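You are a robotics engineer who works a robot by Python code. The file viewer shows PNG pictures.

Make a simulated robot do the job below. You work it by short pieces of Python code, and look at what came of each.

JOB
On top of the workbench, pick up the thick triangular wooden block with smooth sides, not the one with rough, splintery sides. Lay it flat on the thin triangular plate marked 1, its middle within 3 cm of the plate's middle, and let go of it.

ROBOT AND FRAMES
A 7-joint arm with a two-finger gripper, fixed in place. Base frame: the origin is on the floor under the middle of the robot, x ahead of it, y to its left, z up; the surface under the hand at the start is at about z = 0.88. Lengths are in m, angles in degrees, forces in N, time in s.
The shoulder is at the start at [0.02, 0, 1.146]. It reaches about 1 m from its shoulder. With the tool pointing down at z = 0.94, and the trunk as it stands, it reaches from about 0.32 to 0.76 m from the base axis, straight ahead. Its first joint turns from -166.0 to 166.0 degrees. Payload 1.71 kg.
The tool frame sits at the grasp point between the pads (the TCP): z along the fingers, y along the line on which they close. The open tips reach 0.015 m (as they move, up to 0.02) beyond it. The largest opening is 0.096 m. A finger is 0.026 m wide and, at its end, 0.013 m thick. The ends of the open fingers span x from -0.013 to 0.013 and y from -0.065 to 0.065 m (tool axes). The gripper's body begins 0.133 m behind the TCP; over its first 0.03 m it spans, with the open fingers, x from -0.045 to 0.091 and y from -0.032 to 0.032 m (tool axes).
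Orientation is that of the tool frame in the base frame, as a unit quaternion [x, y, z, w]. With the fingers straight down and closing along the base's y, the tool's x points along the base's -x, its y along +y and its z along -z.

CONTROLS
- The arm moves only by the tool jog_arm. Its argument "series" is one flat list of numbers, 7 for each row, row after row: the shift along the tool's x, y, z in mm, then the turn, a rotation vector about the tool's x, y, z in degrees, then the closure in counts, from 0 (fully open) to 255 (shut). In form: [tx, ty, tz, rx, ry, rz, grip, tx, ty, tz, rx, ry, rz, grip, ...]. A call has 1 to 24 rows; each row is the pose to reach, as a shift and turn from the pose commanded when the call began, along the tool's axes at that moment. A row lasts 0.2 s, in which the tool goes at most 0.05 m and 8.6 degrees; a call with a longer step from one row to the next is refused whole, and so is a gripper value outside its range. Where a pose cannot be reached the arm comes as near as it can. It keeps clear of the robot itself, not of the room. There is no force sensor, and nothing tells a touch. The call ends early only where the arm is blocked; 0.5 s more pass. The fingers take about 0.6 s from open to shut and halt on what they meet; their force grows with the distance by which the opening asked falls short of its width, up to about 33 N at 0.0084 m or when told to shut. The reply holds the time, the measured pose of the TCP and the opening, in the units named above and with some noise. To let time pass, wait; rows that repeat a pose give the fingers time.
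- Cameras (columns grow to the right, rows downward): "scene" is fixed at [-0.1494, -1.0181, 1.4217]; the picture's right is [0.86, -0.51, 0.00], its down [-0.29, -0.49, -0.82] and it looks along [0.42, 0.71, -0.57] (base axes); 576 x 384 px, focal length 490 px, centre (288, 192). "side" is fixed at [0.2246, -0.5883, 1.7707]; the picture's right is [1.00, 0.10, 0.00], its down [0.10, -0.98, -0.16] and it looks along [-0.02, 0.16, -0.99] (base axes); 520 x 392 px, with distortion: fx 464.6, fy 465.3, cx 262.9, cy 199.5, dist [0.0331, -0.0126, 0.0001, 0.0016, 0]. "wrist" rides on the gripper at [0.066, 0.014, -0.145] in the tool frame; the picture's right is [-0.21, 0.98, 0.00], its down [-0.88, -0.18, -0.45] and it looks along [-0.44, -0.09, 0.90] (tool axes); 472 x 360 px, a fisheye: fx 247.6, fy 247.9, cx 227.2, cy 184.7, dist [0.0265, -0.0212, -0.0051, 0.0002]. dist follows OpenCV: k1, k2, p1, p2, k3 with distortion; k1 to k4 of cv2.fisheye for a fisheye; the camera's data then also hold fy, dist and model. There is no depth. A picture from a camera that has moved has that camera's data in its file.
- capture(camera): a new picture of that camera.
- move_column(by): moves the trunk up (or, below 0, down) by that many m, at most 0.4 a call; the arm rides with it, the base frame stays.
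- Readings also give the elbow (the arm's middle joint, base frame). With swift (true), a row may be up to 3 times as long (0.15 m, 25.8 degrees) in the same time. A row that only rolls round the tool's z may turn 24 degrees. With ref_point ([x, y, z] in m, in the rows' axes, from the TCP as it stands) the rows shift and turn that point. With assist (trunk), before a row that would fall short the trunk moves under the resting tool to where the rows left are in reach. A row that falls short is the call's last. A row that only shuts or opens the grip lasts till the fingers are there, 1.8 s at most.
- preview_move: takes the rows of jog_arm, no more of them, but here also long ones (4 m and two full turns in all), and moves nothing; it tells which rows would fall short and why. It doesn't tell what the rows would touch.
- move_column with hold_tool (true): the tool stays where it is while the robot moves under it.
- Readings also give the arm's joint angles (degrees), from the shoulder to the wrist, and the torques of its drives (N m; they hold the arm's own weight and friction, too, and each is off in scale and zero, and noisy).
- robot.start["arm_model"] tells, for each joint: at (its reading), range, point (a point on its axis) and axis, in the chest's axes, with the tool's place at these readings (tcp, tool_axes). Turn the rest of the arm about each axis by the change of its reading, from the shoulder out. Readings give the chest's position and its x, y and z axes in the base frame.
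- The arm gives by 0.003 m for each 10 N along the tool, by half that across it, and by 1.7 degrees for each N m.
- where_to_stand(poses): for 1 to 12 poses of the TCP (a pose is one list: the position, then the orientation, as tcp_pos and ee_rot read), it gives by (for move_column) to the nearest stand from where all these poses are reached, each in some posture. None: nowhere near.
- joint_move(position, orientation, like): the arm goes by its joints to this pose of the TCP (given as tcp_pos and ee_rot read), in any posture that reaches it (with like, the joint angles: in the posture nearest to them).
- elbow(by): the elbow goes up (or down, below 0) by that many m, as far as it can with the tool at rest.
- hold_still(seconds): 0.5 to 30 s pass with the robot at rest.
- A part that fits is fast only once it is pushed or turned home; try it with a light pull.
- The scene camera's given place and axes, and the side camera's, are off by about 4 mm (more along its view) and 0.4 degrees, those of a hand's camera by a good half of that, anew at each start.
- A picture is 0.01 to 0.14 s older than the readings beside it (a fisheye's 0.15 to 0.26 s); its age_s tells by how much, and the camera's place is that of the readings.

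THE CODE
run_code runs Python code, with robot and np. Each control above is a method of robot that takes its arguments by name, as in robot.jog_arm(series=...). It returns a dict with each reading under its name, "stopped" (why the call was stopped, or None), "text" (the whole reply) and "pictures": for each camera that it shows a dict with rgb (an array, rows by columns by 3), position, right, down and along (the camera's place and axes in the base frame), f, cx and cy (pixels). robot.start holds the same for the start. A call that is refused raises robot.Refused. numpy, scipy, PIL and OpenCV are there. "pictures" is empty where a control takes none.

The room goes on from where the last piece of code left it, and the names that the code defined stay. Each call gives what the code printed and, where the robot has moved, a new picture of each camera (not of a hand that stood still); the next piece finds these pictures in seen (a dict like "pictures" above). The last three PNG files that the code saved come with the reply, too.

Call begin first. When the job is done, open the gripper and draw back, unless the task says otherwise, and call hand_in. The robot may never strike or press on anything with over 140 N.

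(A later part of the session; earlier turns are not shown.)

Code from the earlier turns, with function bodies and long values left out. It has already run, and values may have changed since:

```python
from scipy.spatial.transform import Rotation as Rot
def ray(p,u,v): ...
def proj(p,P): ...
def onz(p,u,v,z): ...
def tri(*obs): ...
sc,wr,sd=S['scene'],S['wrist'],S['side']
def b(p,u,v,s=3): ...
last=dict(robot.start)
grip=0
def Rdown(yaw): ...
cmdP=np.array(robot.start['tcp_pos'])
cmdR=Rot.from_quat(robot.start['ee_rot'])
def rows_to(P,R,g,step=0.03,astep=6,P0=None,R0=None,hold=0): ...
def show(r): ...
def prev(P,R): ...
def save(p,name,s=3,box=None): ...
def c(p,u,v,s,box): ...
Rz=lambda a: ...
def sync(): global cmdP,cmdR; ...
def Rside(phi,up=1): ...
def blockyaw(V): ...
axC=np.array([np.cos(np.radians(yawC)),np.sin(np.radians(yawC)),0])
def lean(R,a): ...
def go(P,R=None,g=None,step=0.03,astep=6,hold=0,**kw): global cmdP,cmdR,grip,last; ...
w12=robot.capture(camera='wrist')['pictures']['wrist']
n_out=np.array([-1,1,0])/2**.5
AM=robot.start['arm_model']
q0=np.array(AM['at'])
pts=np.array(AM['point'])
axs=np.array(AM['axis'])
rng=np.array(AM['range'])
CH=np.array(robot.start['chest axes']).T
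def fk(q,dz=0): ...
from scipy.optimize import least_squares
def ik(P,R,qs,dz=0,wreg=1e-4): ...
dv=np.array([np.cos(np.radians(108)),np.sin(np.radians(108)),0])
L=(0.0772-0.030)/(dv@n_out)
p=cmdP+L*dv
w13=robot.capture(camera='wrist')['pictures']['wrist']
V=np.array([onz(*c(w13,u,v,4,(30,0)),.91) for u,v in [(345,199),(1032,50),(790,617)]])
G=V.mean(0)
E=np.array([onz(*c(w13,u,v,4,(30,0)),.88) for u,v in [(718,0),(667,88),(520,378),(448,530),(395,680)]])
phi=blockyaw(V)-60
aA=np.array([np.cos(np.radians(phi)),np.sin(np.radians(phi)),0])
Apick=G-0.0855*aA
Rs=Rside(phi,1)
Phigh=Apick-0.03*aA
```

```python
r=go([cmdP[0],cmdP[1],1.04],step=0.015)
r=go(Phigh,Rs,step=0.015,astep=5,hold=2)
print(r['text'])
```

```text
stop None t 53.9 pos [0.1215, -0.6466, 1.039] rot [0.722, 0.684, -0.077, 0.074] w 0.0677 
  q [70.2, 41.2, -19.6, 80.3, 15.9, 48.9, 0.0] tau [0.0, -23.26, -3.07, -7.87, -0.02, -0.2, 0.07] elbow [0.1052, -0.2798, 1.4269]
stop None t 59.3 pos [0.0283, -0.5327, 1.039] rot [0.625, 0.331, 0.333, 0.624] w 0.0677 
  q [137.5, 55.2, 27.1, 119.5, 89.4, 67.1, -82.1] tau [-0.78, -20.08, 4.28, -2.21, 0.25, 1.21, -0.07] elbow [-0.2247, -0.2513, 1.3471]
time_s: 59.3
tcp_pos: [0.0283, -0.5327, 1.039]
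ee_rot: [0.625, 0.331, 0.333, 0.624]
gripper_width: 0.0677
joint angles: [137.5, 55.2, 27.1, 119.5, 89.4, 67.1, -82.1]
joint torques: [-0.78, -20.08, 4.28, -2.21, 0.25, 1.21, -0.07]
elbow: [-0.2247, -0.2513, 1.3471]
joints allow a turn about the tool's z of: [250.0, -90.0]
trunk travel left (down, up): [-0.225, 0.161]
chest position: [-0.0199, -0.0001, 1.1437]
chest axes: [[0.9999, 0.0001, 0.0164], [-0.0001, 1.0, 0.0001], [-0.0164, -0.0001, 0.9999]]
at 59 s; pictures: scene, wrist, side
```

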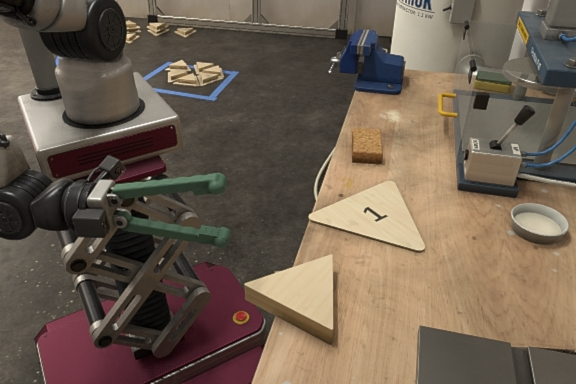

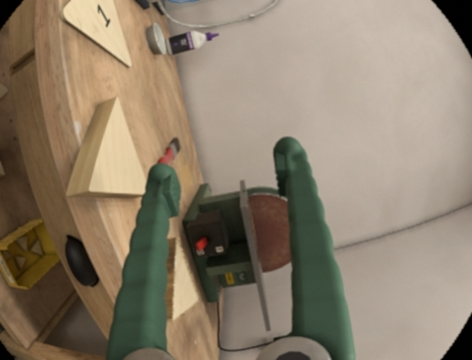

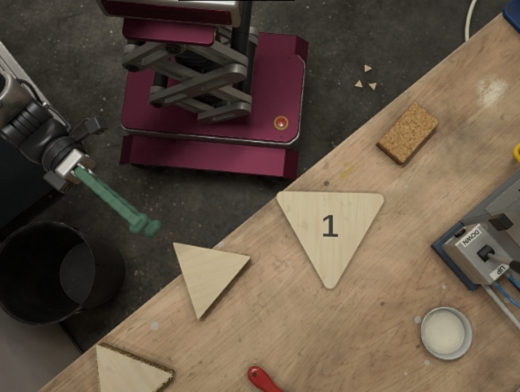

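```python
def show(r):
    print('stop',r['stopped'],'t',r['time_s'],'pos',r['tcp_pos'],'rot',r['ee_rot'],'w',r['gripper_width'],'\n  q',r['joint angles'],'tau',r['joint torques'],'elbow',r['elbow'],'chest',r['chest position'])
w14=seen['wrist']
save(w14,'a.png',4,(0,0,300,360))
sync()
Ppre=Apick-0.04*aA;Ppre[2]=0.895
prev(Ppre,Rs)
r=go(Ppre,Rs,step=0.012,hold=3)
w15=robot.capture(camera='wrist')['pictures']['wrist']
save(w15,'b.png',3)
```

```text
every row is in reach
stop None t 63.4 pos [0.0176, -0.5264, 0.8953] rot [0.624, 0.331, 0.329, 0.626] w 0.0677 
  q [136.1, 74.9, 21.6, 108.8, 84.8, 68.3, -91.3] tau [-1.69, -21.44, 4.6, -0.72, -0.1, 1.48, 0.02] elbow [-0.2563, -0.2875, 1.2151] chest [-0.0188, 0.0003, 1.1452]
at 63 s; pictures: scene, wrist, side, a.png, b.png
```

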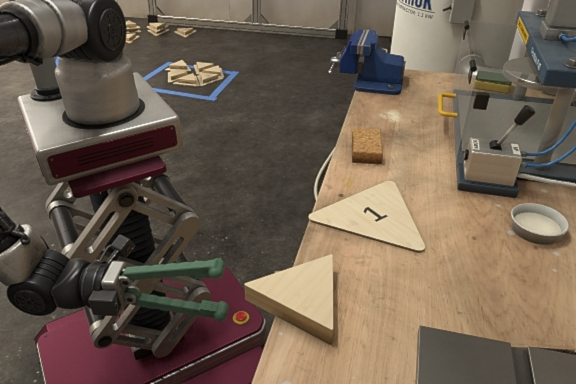

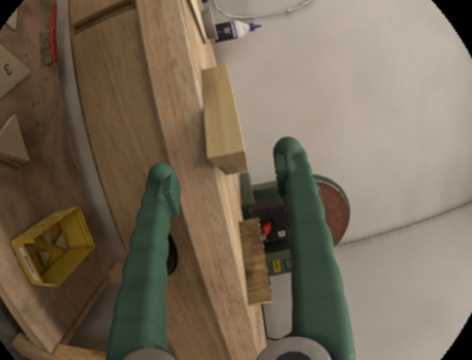

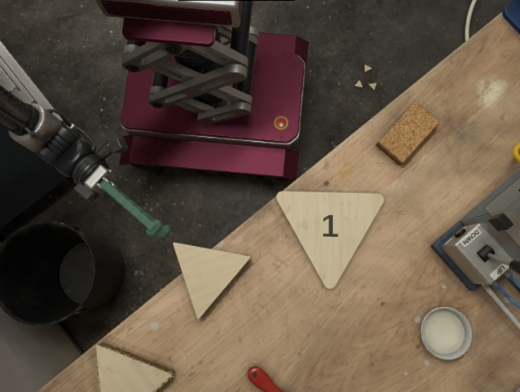

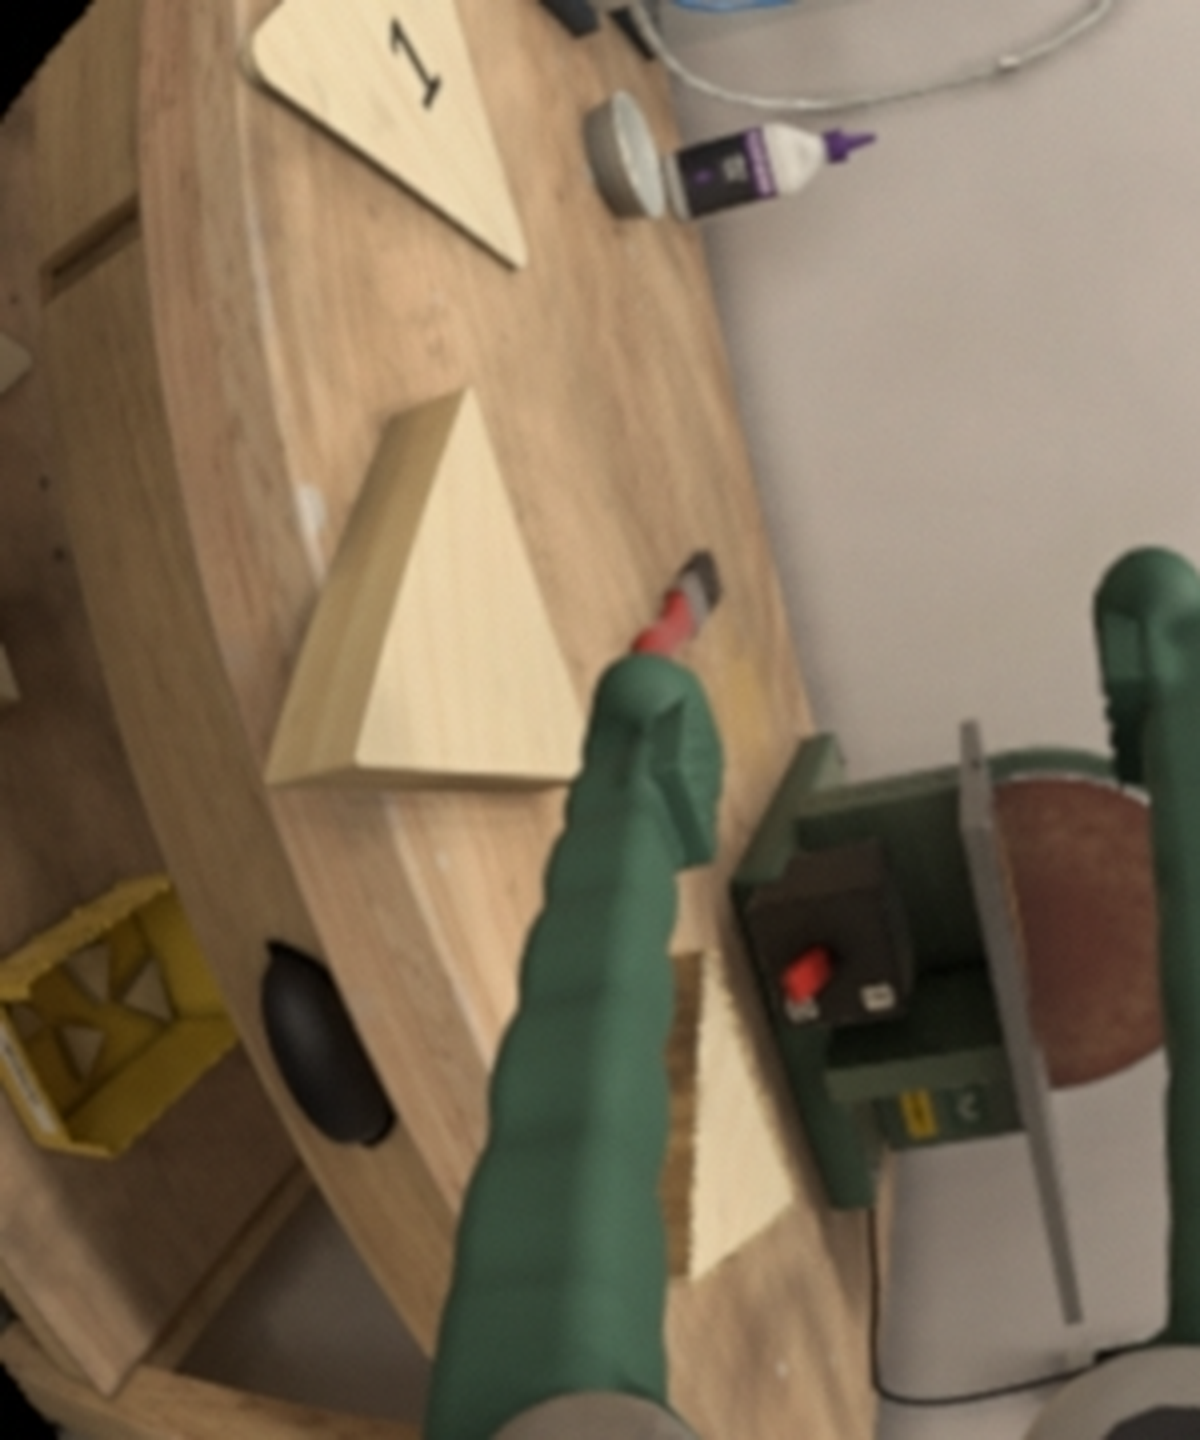

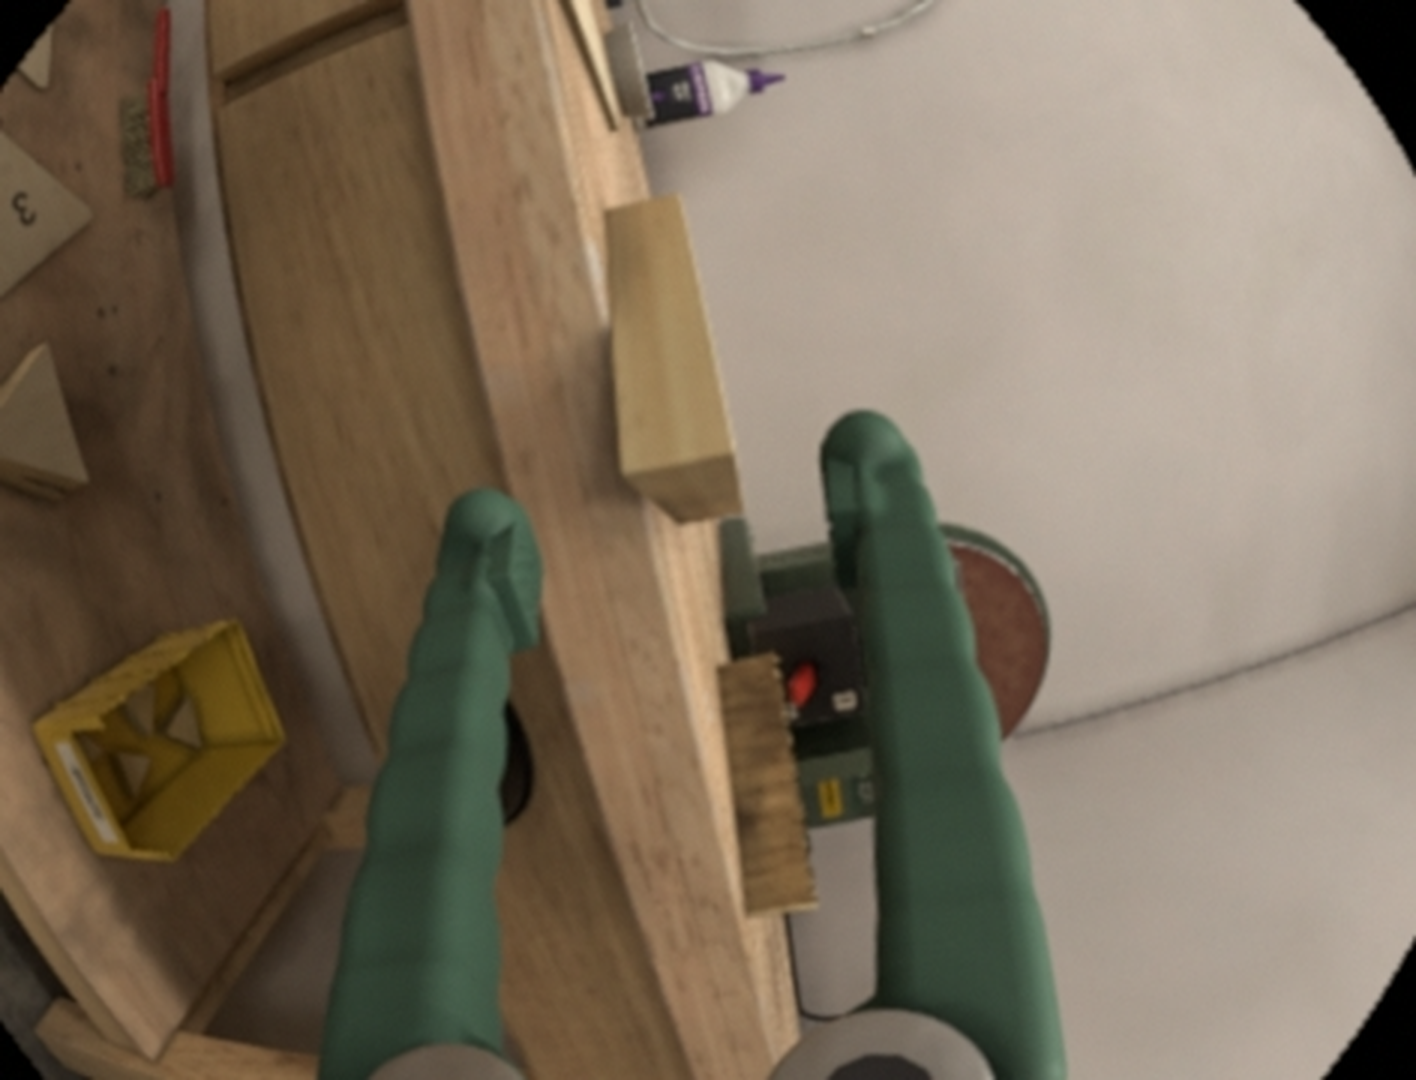

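```python
print('A bottom',tri(c(w14,266,781,4,(0,0)),b(w15,622,476)))
print('A top',tri(c(w14,356,764,4,(0,0)),b(w15,733,453)))
print('B top',tri(c(w14,470,388,4,(0,0)),b(w15,680,196)))
print('B bot',tri(c(w14,390,418,4,(0,0)),b(w15,606,211)))
print(proj(w15,[[*Apick[:2],.88],[*Apick[:2],.91]])*3+1)
sdn=robot.capture(camera='side')['pictures']['side']
save(sdn,'a.png',5,(130,170,400,330))
def prevpath(poses):
    rows=[];P0,R0=cmdP,cmdR
    for P,R in poses:
        d=cmdR.inv().apply(np.array(P)-cmdP);rv=(cmdR.inv()*R).as_rotvec(degrees=True)
        rows+=list(d*1000)+list(rv)+[grip]
    print(robot.preview_move(series=[float(x) for x in rows])['text'])
Pg=Apick+0.028*aA;Pg[2]=0.895
prevpath([(Pg,Rs),(Pg+[0,0,0.05],Rs),([0.222,-0.428,0.95],Rside(-26)),([0.222,-0.428,0.90],Rside(-26)),(np.array([0.222-0.054,-0.428+0.026,0.90]),Rside(-26))])
```

```text
A bottom (array([ 0.0602, -0.5542,  0.8782]), [0.0016, 0.0016])
A top (array([ 0.0586, -0.5528,  0.9097]), [0.0009, 0.0009])
B top (array([ 0.2037, -0.5644,  0.9098]), [0.001, 0.001])
B bot (array([ 0.202 , -0.5631,  0.8788]), [0.0007, 0.0007])
[[625.2987 483.4112]
 [735.9856 461.7885]]
every row is in reach
at 63 s; pictures: scene, wrist, side, a.png
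```

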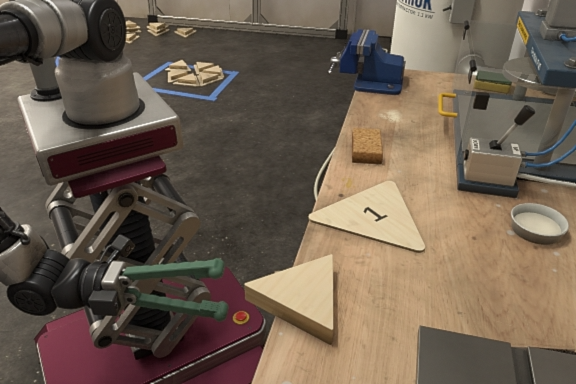

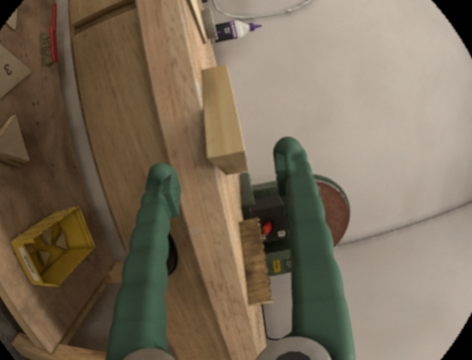

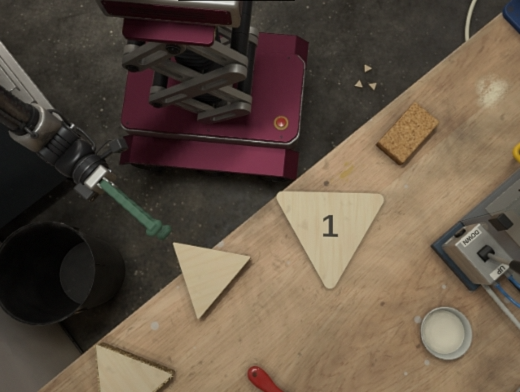

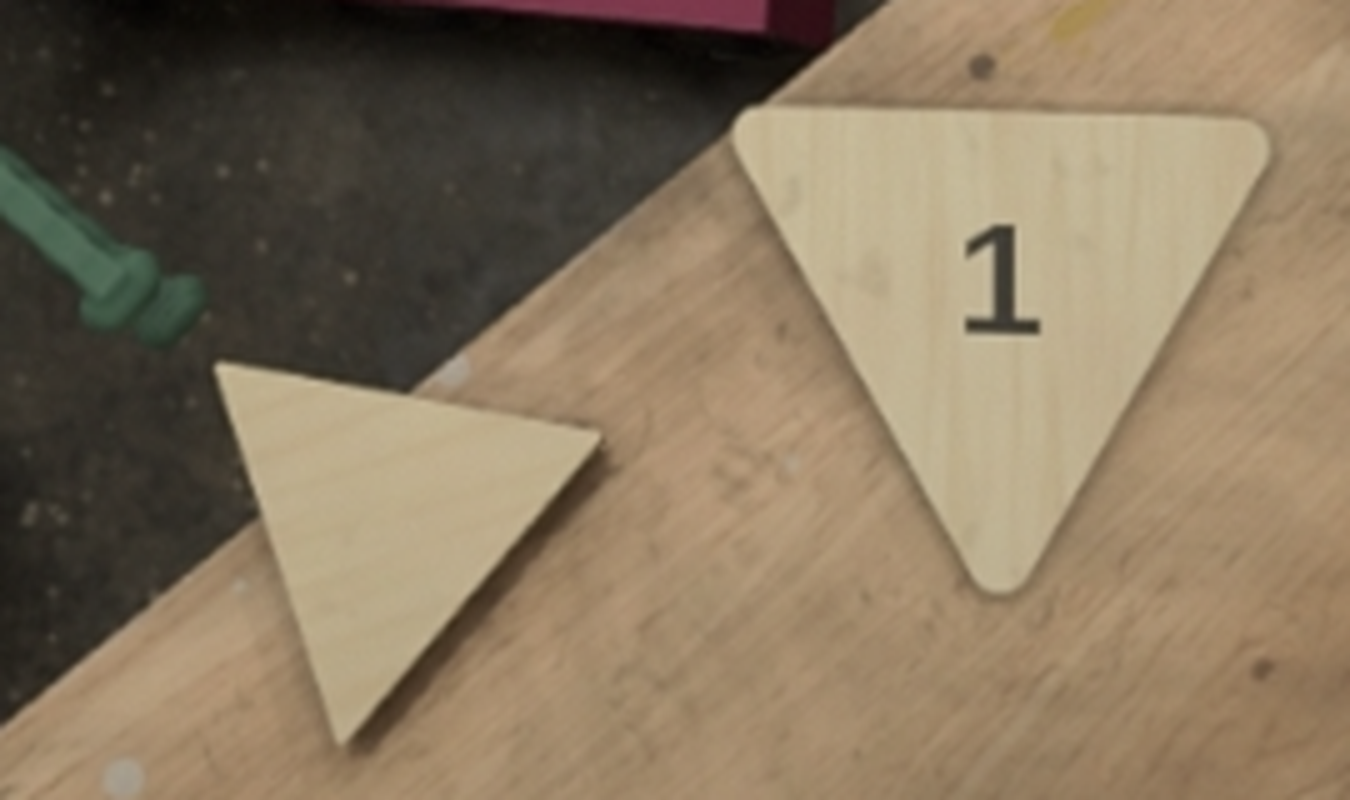

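```python
sync()
r=go([cmdP[0],cmdP[1],0.99],Rs,step=0.015)
Pa=np.array([*Pg[:2],0.99]);Pb=np.array([0.222,-0.428,0.99])
r=go(Pa,Rs,step=0.015)
for s in (0.25,0.5,0.75,1):
    r=go(Pa+(Pb-Pa)*s,Rside(phi+(-28-phi)*s),step=0.01,hold=1)
w16=robot.capture(camera='wrist')['pictures']['wrist']
save(w16,'b.png',3)
```

```text
stop None t 65.2 pos [0.0161, -0.5266, 0.992] rot [0.627, 0.33, 0.328, 0.625] w 0.0677 
  q [137.7, 61.6, 24.6, 117.1, 87.5, 67.5, -86.2] tau [-0.62, -20.77, 4.47, -1.97, -0.01, 1.45, 0.06] elbow [-0.2418, -0.2639, 1.3073] chest [-0.0186, -0.0001, 1.1456]
stop None t 66.8 pos [0.0747, -0.5671, 0.9904] rot [0.627, 0.329, 0.328, 0.625] w 0.0677 
  q [131.5, 63.9, 28.7, 114.3, 94.8, 63.2, -88.2] tau [-0.67, -21.53, 5.08, -1.64, 0.09, 1.34, -0.13] elbow [-0.2163, -0.2936, 1.2902] chest [-0.0194, 0.001, 1.1459]
stop None t 68.5 pos [0.1117, -0.534, 0.9916] rot [0.623, 0.337, 0.337, 0.621] w 0.0677 
  q [130.1, 63.4, 29.5, 120.8, 98.4, 63.2, -94.8] tau [-1.12, -20.49, 5.36, -1.43, -0.25, 1.41, 0.04] elbow [-0.2062, -0.2994, 1.2986] chest [-0.0195, 0.0011, 1.1459]
stop None t 70.1 pos [0.1486, -0.4982, 0.9902] rot [0.618, 0.345, 0.347, 0.615] w 0.0677 
  q [128.7, 63.8, 30.9, 127.2, 102.3, 63.1, -102.2] tau [-0.83, -19.58, 4.93, -0.66, -0.3, 1.42, -0.05] elbow [-0.2007, -0.3062, 1.2944] chest [-0.0186, 0.0004, 1.146]
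stop None t 71.6 pos [0.1852, -0.4635, 0.9925] rot [0.615, 0.353, 0.356, 0.609] w 0.0677 
  q [125.9, 64.4, 31.6, 132.9, 106.9, 64.3, -109.6] tau [-0.62, -19.3, 5.02, 0.46, -0.49, 1.24, 0.12] elbow [-0.1859, -0.3147, 1.2914] chest [-0.0187, 0.0003, 1.146]
stop None t 73.2 pos [0.2227, -0.43, 0.9909] rot [0.608, 0.363, 0.362, 0.606] w 0.0677 
  q [122.6, 66.4, 32.8, 137.6, 111.9, 65.6, -118.0] tau [-1.23, -18.58, 4.8, 1.07, -0.51, 1.2, 0.04] elbow [-0.1687, -0.3335, 1.2782] chest [-0.0187, 0.0003, 1.1465]
at 73 s; pictures: scene, wrist, side, b.png
```

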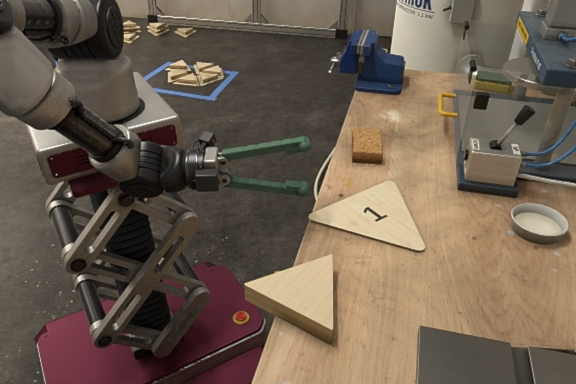

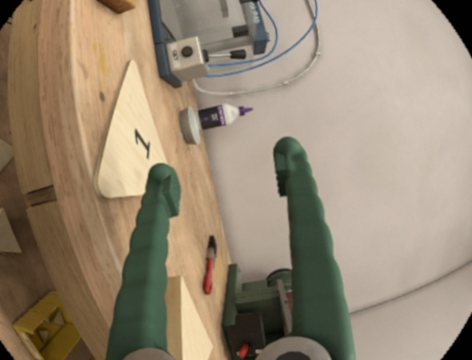

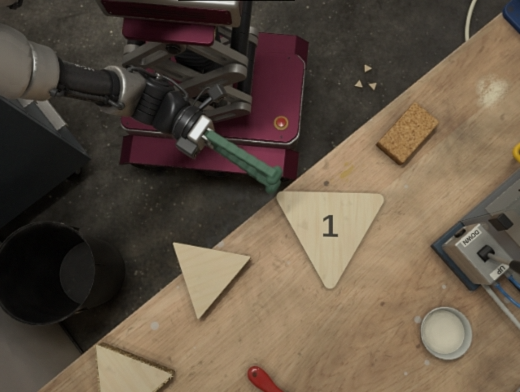

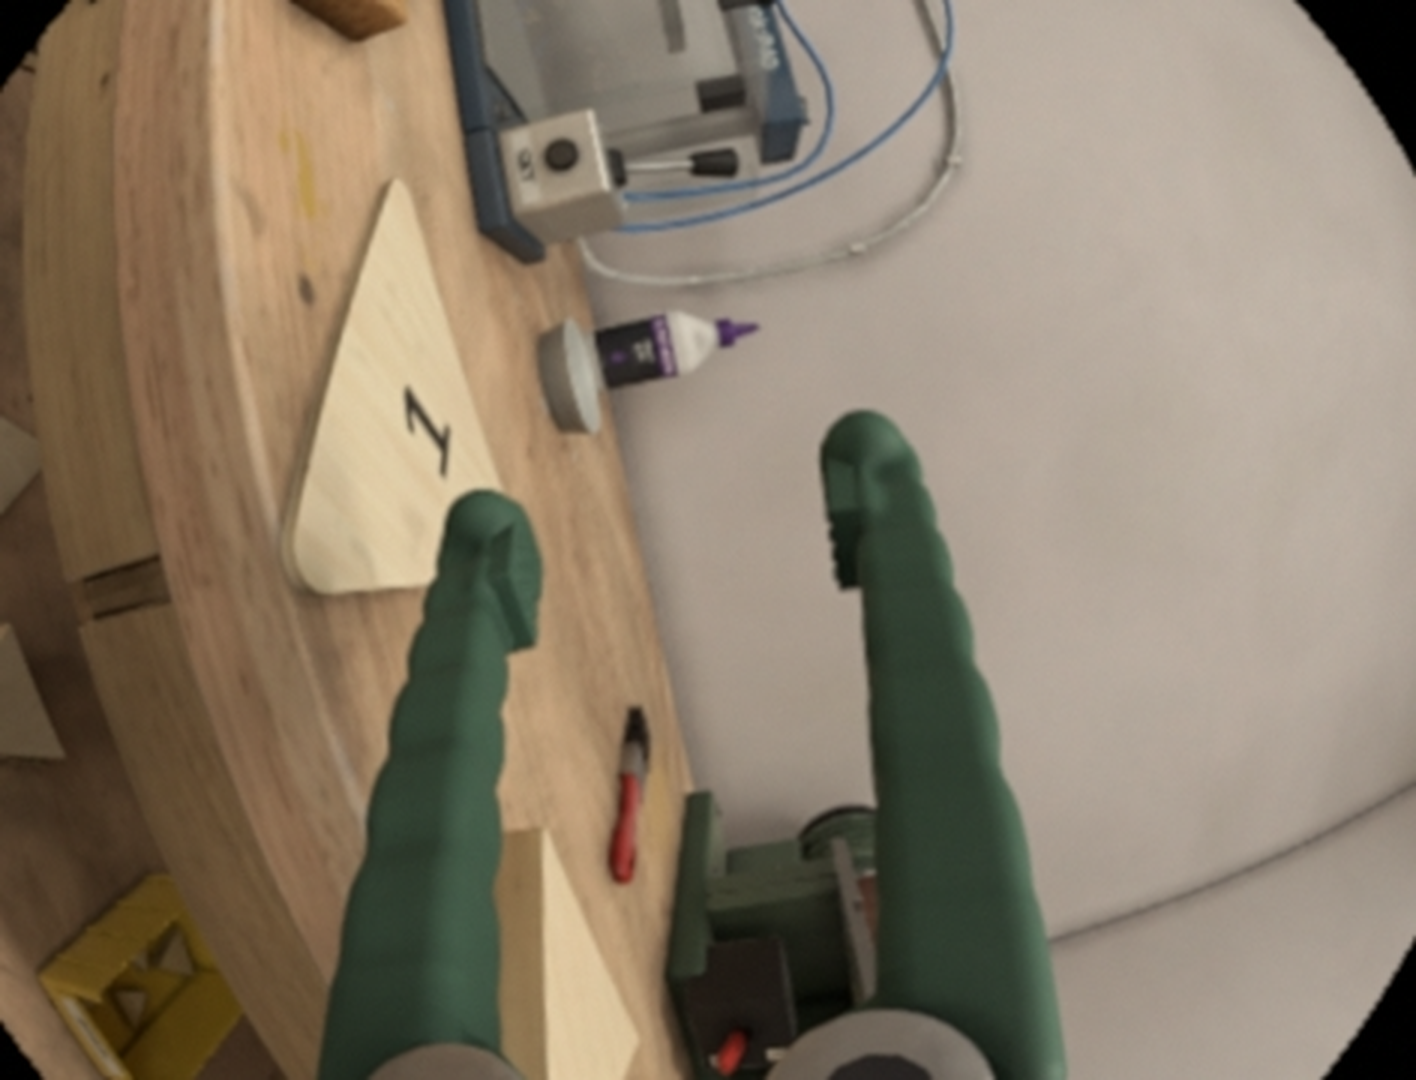

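```python
print('tip top',tri(b(w16,298,570),c(w14,254,48,4,(0,0))),onz(*b(w16,298,570),.885))
print('one',tri(b(w16,430,428),c(w14,417,62,4,(0,0))))
bs=(130,170)
PV=np.array([onz(*c(sdn,u,v,5,bs),.885) for u,v in [(736,118),(1268,133),(1000,594)]]);print(PV,PV.mean(0),blockyaw(PV))
BV=np.array([onz(*c(sdn,u,v,5,bs),.91) for u,v in [(215,364),(602,431),(340,747)]]);print(BV,BV.mean(0),blockyaw(BV))
print([onz(*c(sdn,u,v,5,bs),.88)@n_out for u,v in [(885,3),(730,130),(415,390),(255,520),(0,730)]])
r=go([Ppre[0],Ppre[1],0.99],Rs,step=0.02,hold=1)
r=go([Ppre[0],Ppre[1],0.8945],Rs,step=0.015,hold=2)
sync()
Pg=Apick+0.026*aA;Pg[2]=0.8945
r=go(Pg-0.012*aA,Rs,g=100,step=0.006,hold=3)
w17=robot.capture(camera='wrist')['pictures']['wrist']
save(w17,'b.png',4,(100,20,360,280))
save(robot.capture(camera='side')['pictures']['side'],'a.png',8,(130,200,270,330))
```

```text
tip top (array([ 0.2399, -0.4334,  0.8859]), [0.0009, 0.0009]) [ 0.2396 -0.4332  0.885 ]
one (array([ 0.3484, -0.4893,  0.8854]), [0.0006, 0.0006])
[[ 0.2365 -0.4333  0.885 ]
 [ 0.4409 -0.4193  0.885 ]
 [ 0.3513 -0.6033  0.885 ]] [ 0.3429 -0.4853  0.885 ] 33.98567658075369
[[ 0.0531 -0.5481  0.91  ]
 [ 0.1979 -0.5587  0.91  ]
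 [ 0.1154 -0.6798  0.91  ]] [ 0.1221 -0.5955  0.91  ] 25.638649673087155
[np.float64(-0.47504478838999564), np.float64(-0.47525926743005686), np.float64(-0.47619111907915573), np.float64(-0.4760136161889128), np.float64(-0.4765133635504537)]
stop None t 76.1 pos [0.0178, -0.5284, 0.9916] rot [0.627, 0.331, 0.33, 0.624] w 0.0677 
  q [137.3, 61.3, 24.3, 117.0, 87.7, 67.8, -85.9] tau [-0.52, -21.23, 4.62, -1.0, 0.22, 1.21, 0.01] elbow [-0.2414, -0.2606, 1.306] chest [-0.0185, -0.0006, 1.1446]
stop None t 78.3 pos [0.0194, -0.5275, 0.8943] rot [0.626, 0.33, 0.33, 0.624] w 0.0677 
  q [135.9, 74.8, 21.7, 108.9, 85.1, 67.9, -91.2] tau [-1.02, -21.37, 4.2, -1.06, -0.15, 1.37, 0.1] elbow [-0.2557, -0.2866, 1.2167] chest [-0.0186, -0.0007, 1.1451]
stop None t 80.7 pos [0.0638, -0.5594, 0.8949] rot [0.626, 0.33, 0.331, 0.624] w 0.0591 
  q [131.1, 76.1, 24.7, 106.8, 90.2, 65.1, -92.0] tau [-0.05, -22.45, 5.11, -0.28, -0.04, 1.39, 0.08] elbow [-0.2321, -0.3118, 1.2097] chest [-0.0186, -0.0008, 1.145]
at 81 s; pictures: scene, wrist, side, b.png, a.png
```

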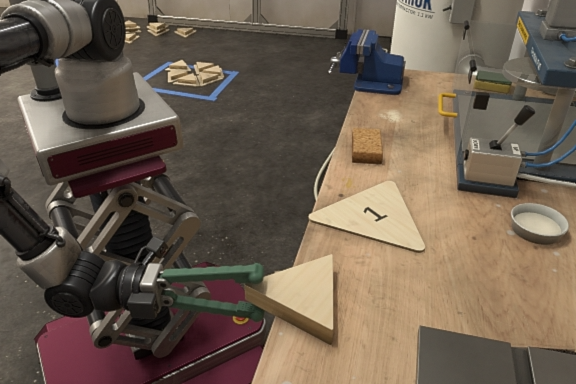

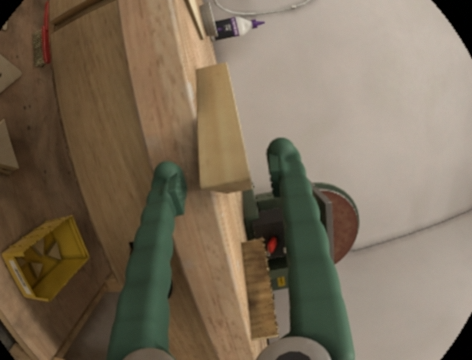

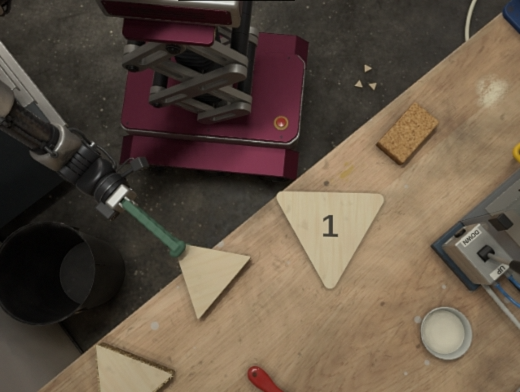

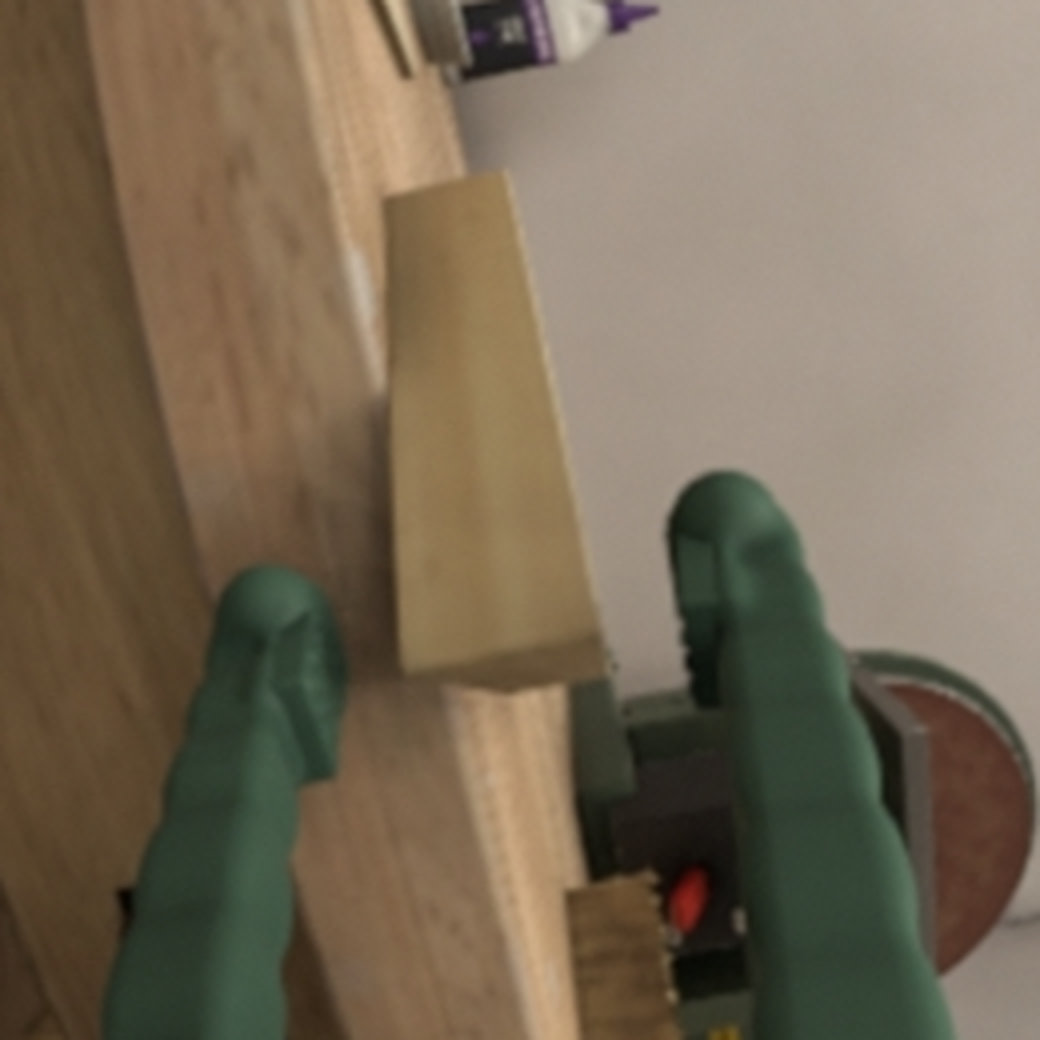

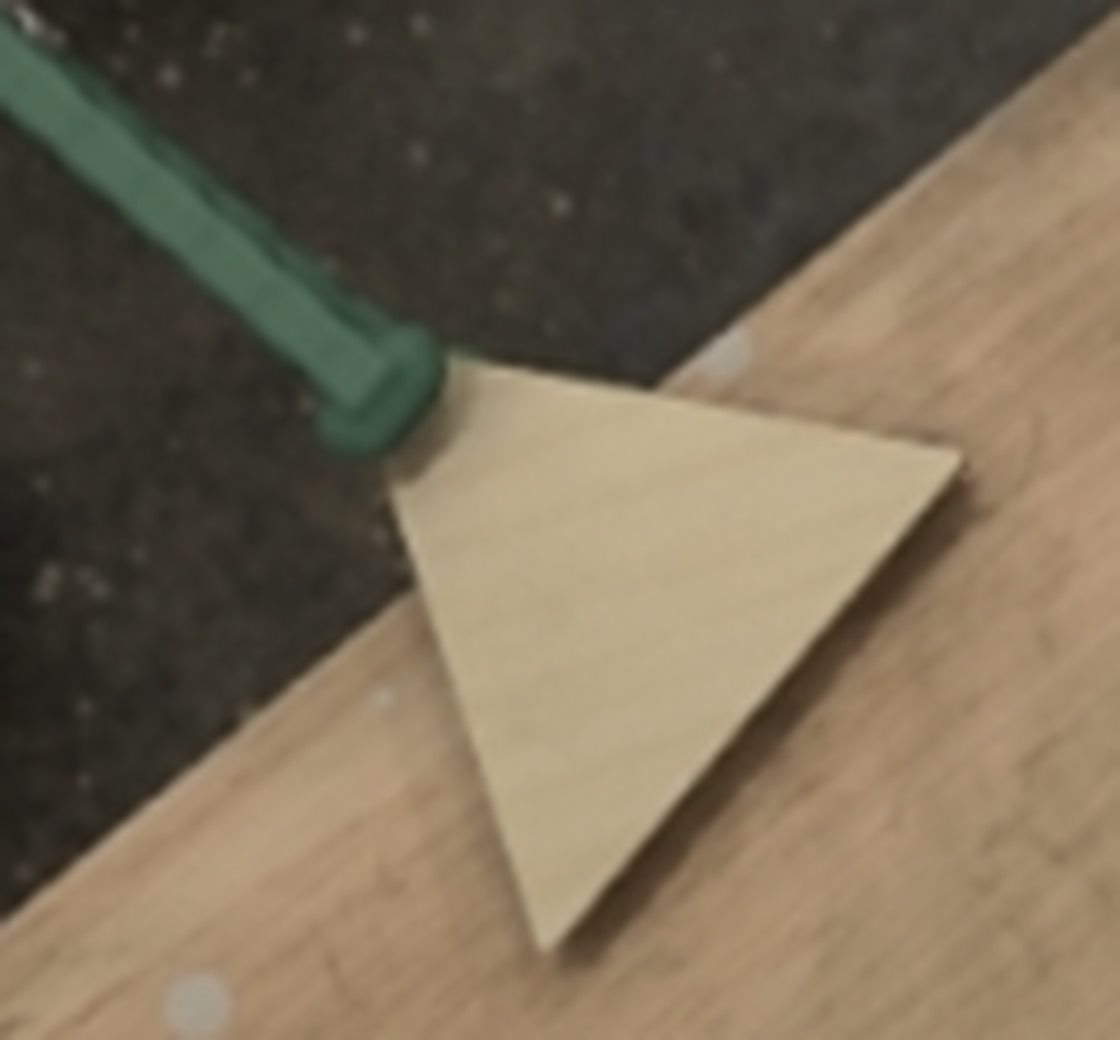

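```python
r=go(Pg+0.001*aA,Rs,g=130,step=0.004,hold=2)
r=go(cmdP,g=165,hold=2)
r=go(cmdP,g=185,hold=2)
r=go(cmdP,g=255,hold=3)
Pgrasp=np.array(r['tcp_pos']);Rgrasp=Rot.from_quat(r['ee_rot'])
w18=robot.capture(camera='wrist')['pictures']['wrist']
save(w18,'b.png',4,(100,20,360,280))
sd18=robot.capture(camera='side')['pictures']['side']
save(sd18,'a.png',8,(130,200,270,330))
```

```text
stop None t 82.0 pos [0.0742, -0.5656, 0.8951] rot [0.627, 0.33, 0.33, 0.624] w 0.047 
  q [130.0, 76.3, 25.4, 106.3, 91.4, 64.4, -92.2] tau [-0.95, -22.61, 4.66, -0.49, -0.08, 1.38, 0.01] elbow [-0.2259, -0.3171, 1.2044] chest [-0.0187, -0.0007, 1.1451]
stop None t 83.0 pos [0.0739, -0.5661, 0.8947] rot [0.627, 0.329, 0.33, 0.624] w 0.0335 
  q [129.9, 76.4, 25.3, 106.1, 91.3, 64.5, -92.0] tau [-0.71, -22.5, 5.36, -1.48, -0.06, 1.37, -0.02] elbow [-0.2259, -0.3171, 1.2044] chest [-0.0186, -0.0007, 1.1451]
stop None t 84.0 pos [0.0739, -0.5656, 0.8955] rot [0.626, 0.328, 0.329, 0.626] w 0.032 
  q [130.1, 76.4, 25.4, 106.4, 91.6, 64.6, -92.3] tau [-0.45, -22.21, 4.74, -1.84, 0.21, 1.16, 0.03] elbow [-0.2211, -0.3167, 1.2069] chest [-0.0186, -0.0006, 1.1451]
stop None t 85.0 pos [0.0733, -0.5658, 0.8956] rot [0.626, 0.328, 0.329, 0.626] w 0.032 
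  q [130.0, 76.4, 25.4, 106.3, 91.6, 64.6, -92.3] tau [-0.79, -21.6, 4.36, 0.11, -0.26, 0.95, 0.0] elbow [-0.2253, -0.3157, 1.206] chest [-0.0186, -0.0008, 1.1451]
at 85 s; pictures: scene, wrist, side, b.png, a.png
```

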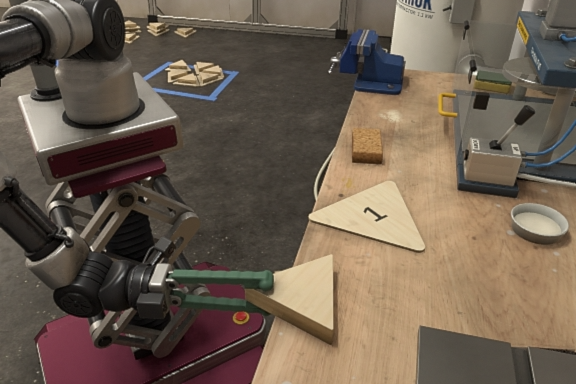

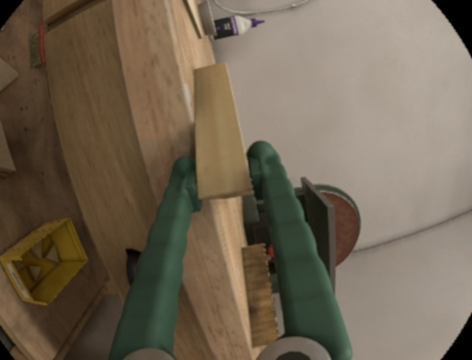

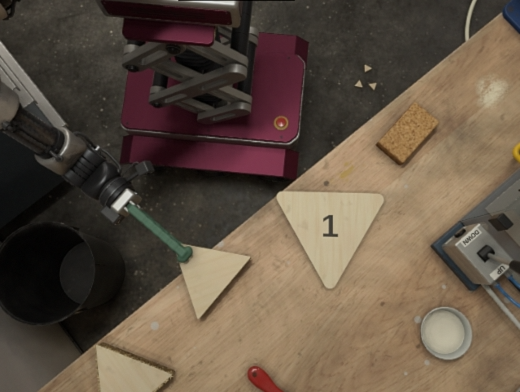

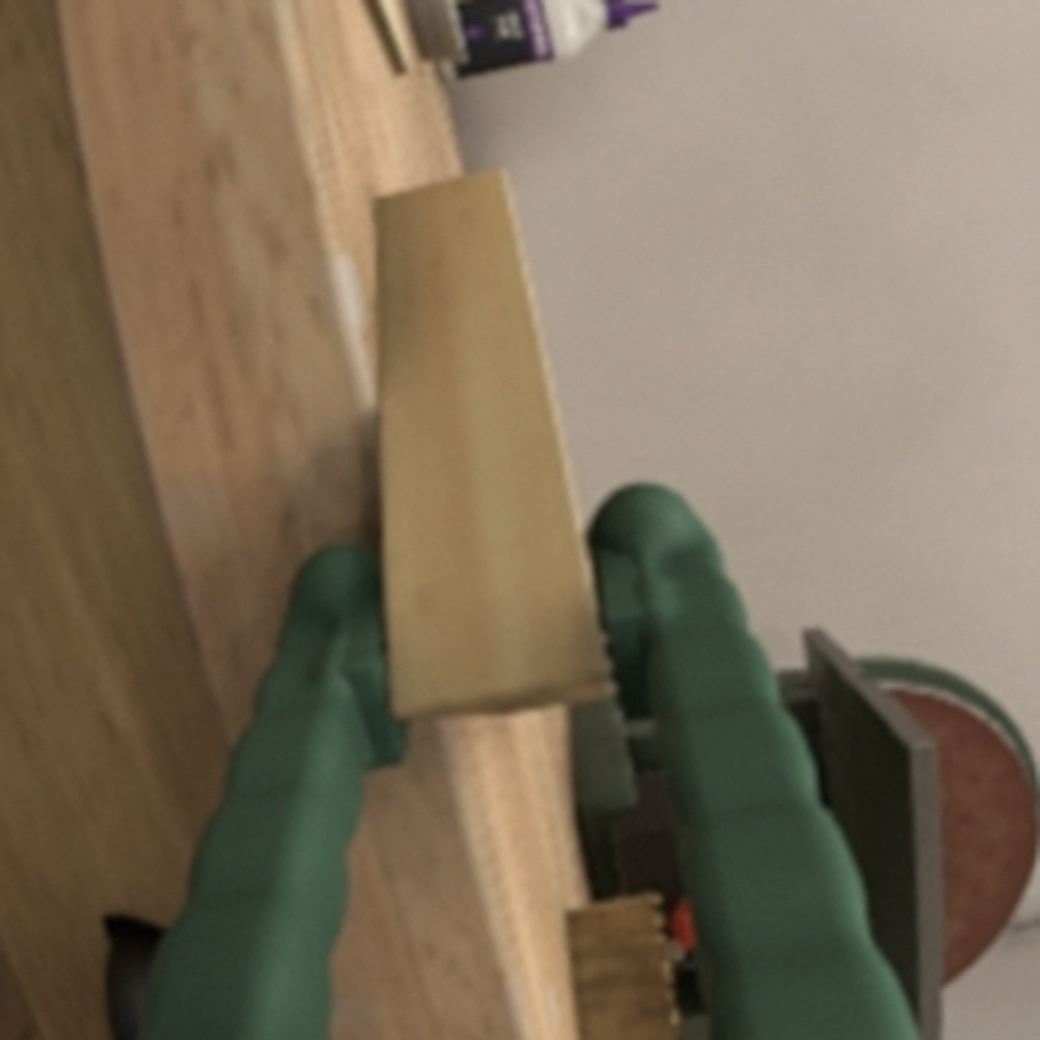

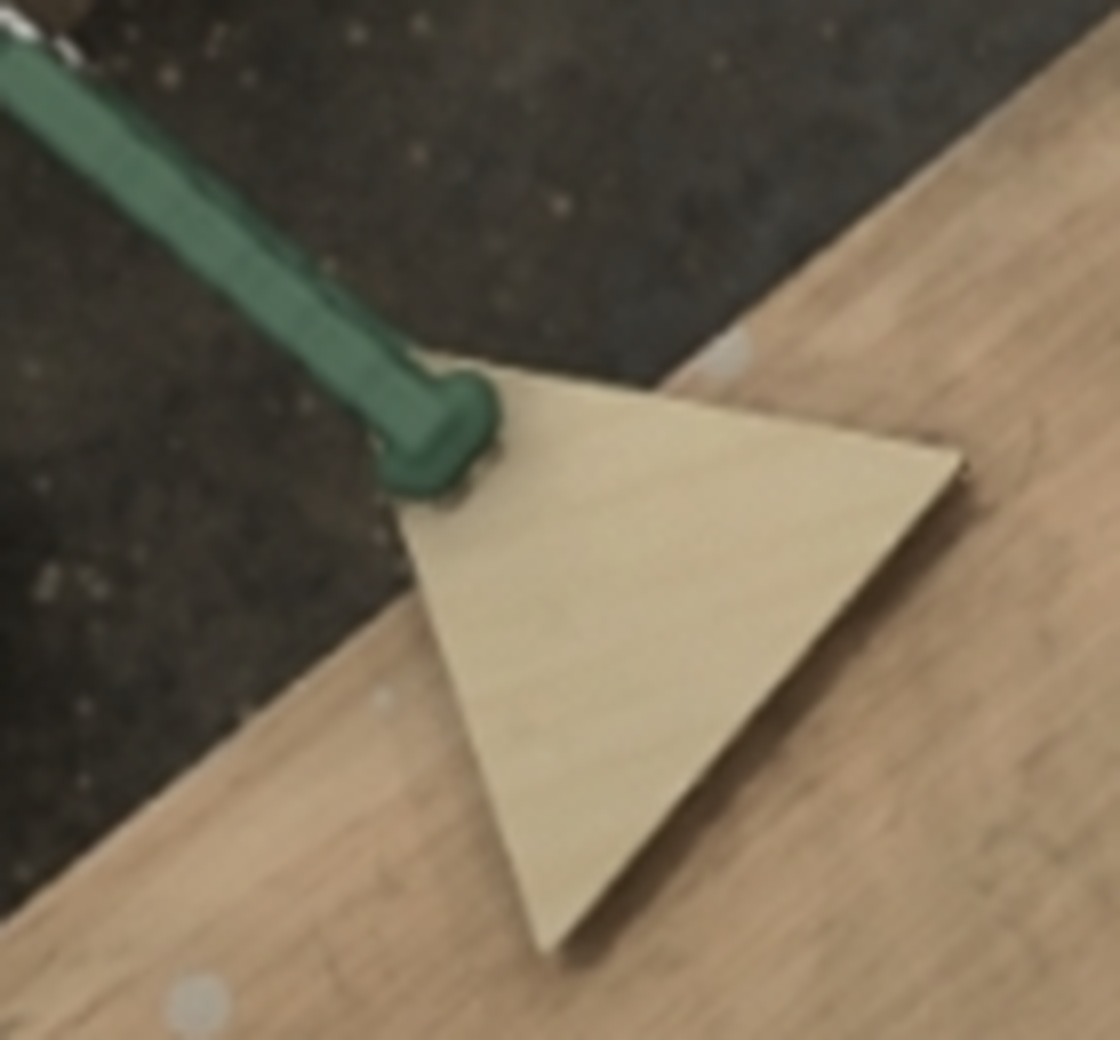

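```python
r=go(cmdP+[0,0,0.015],step=0.003,hold=4)
w19=robot.capture(camera='wrist')['pictures']['wrist']
save(w19,'b.png',4,(100,20,360,280))
save(robot.capture(camera='scene')['pictures']['scene'],'a.png',6,(180,220,360,360))
```

```text
stop None t 87.1 pos [0.0739, -0.5661, 0.909] rot [0.628, 0.329, 0.33, 0.624] w 0.032 
  q [130.1, 74.5, 25.8, 107.8, 92.2, 64.2, -91.9] tau [-0.52, -23.53, 6.22, -1.03, -0.11, 1.94, -0.04] elbow [-0.2246, -0.3134, 1.2201] chest [-0.0186, -0.0009, 1.145]
at 87 s; pictures: scene, wrist, side, b.png, a.png
```

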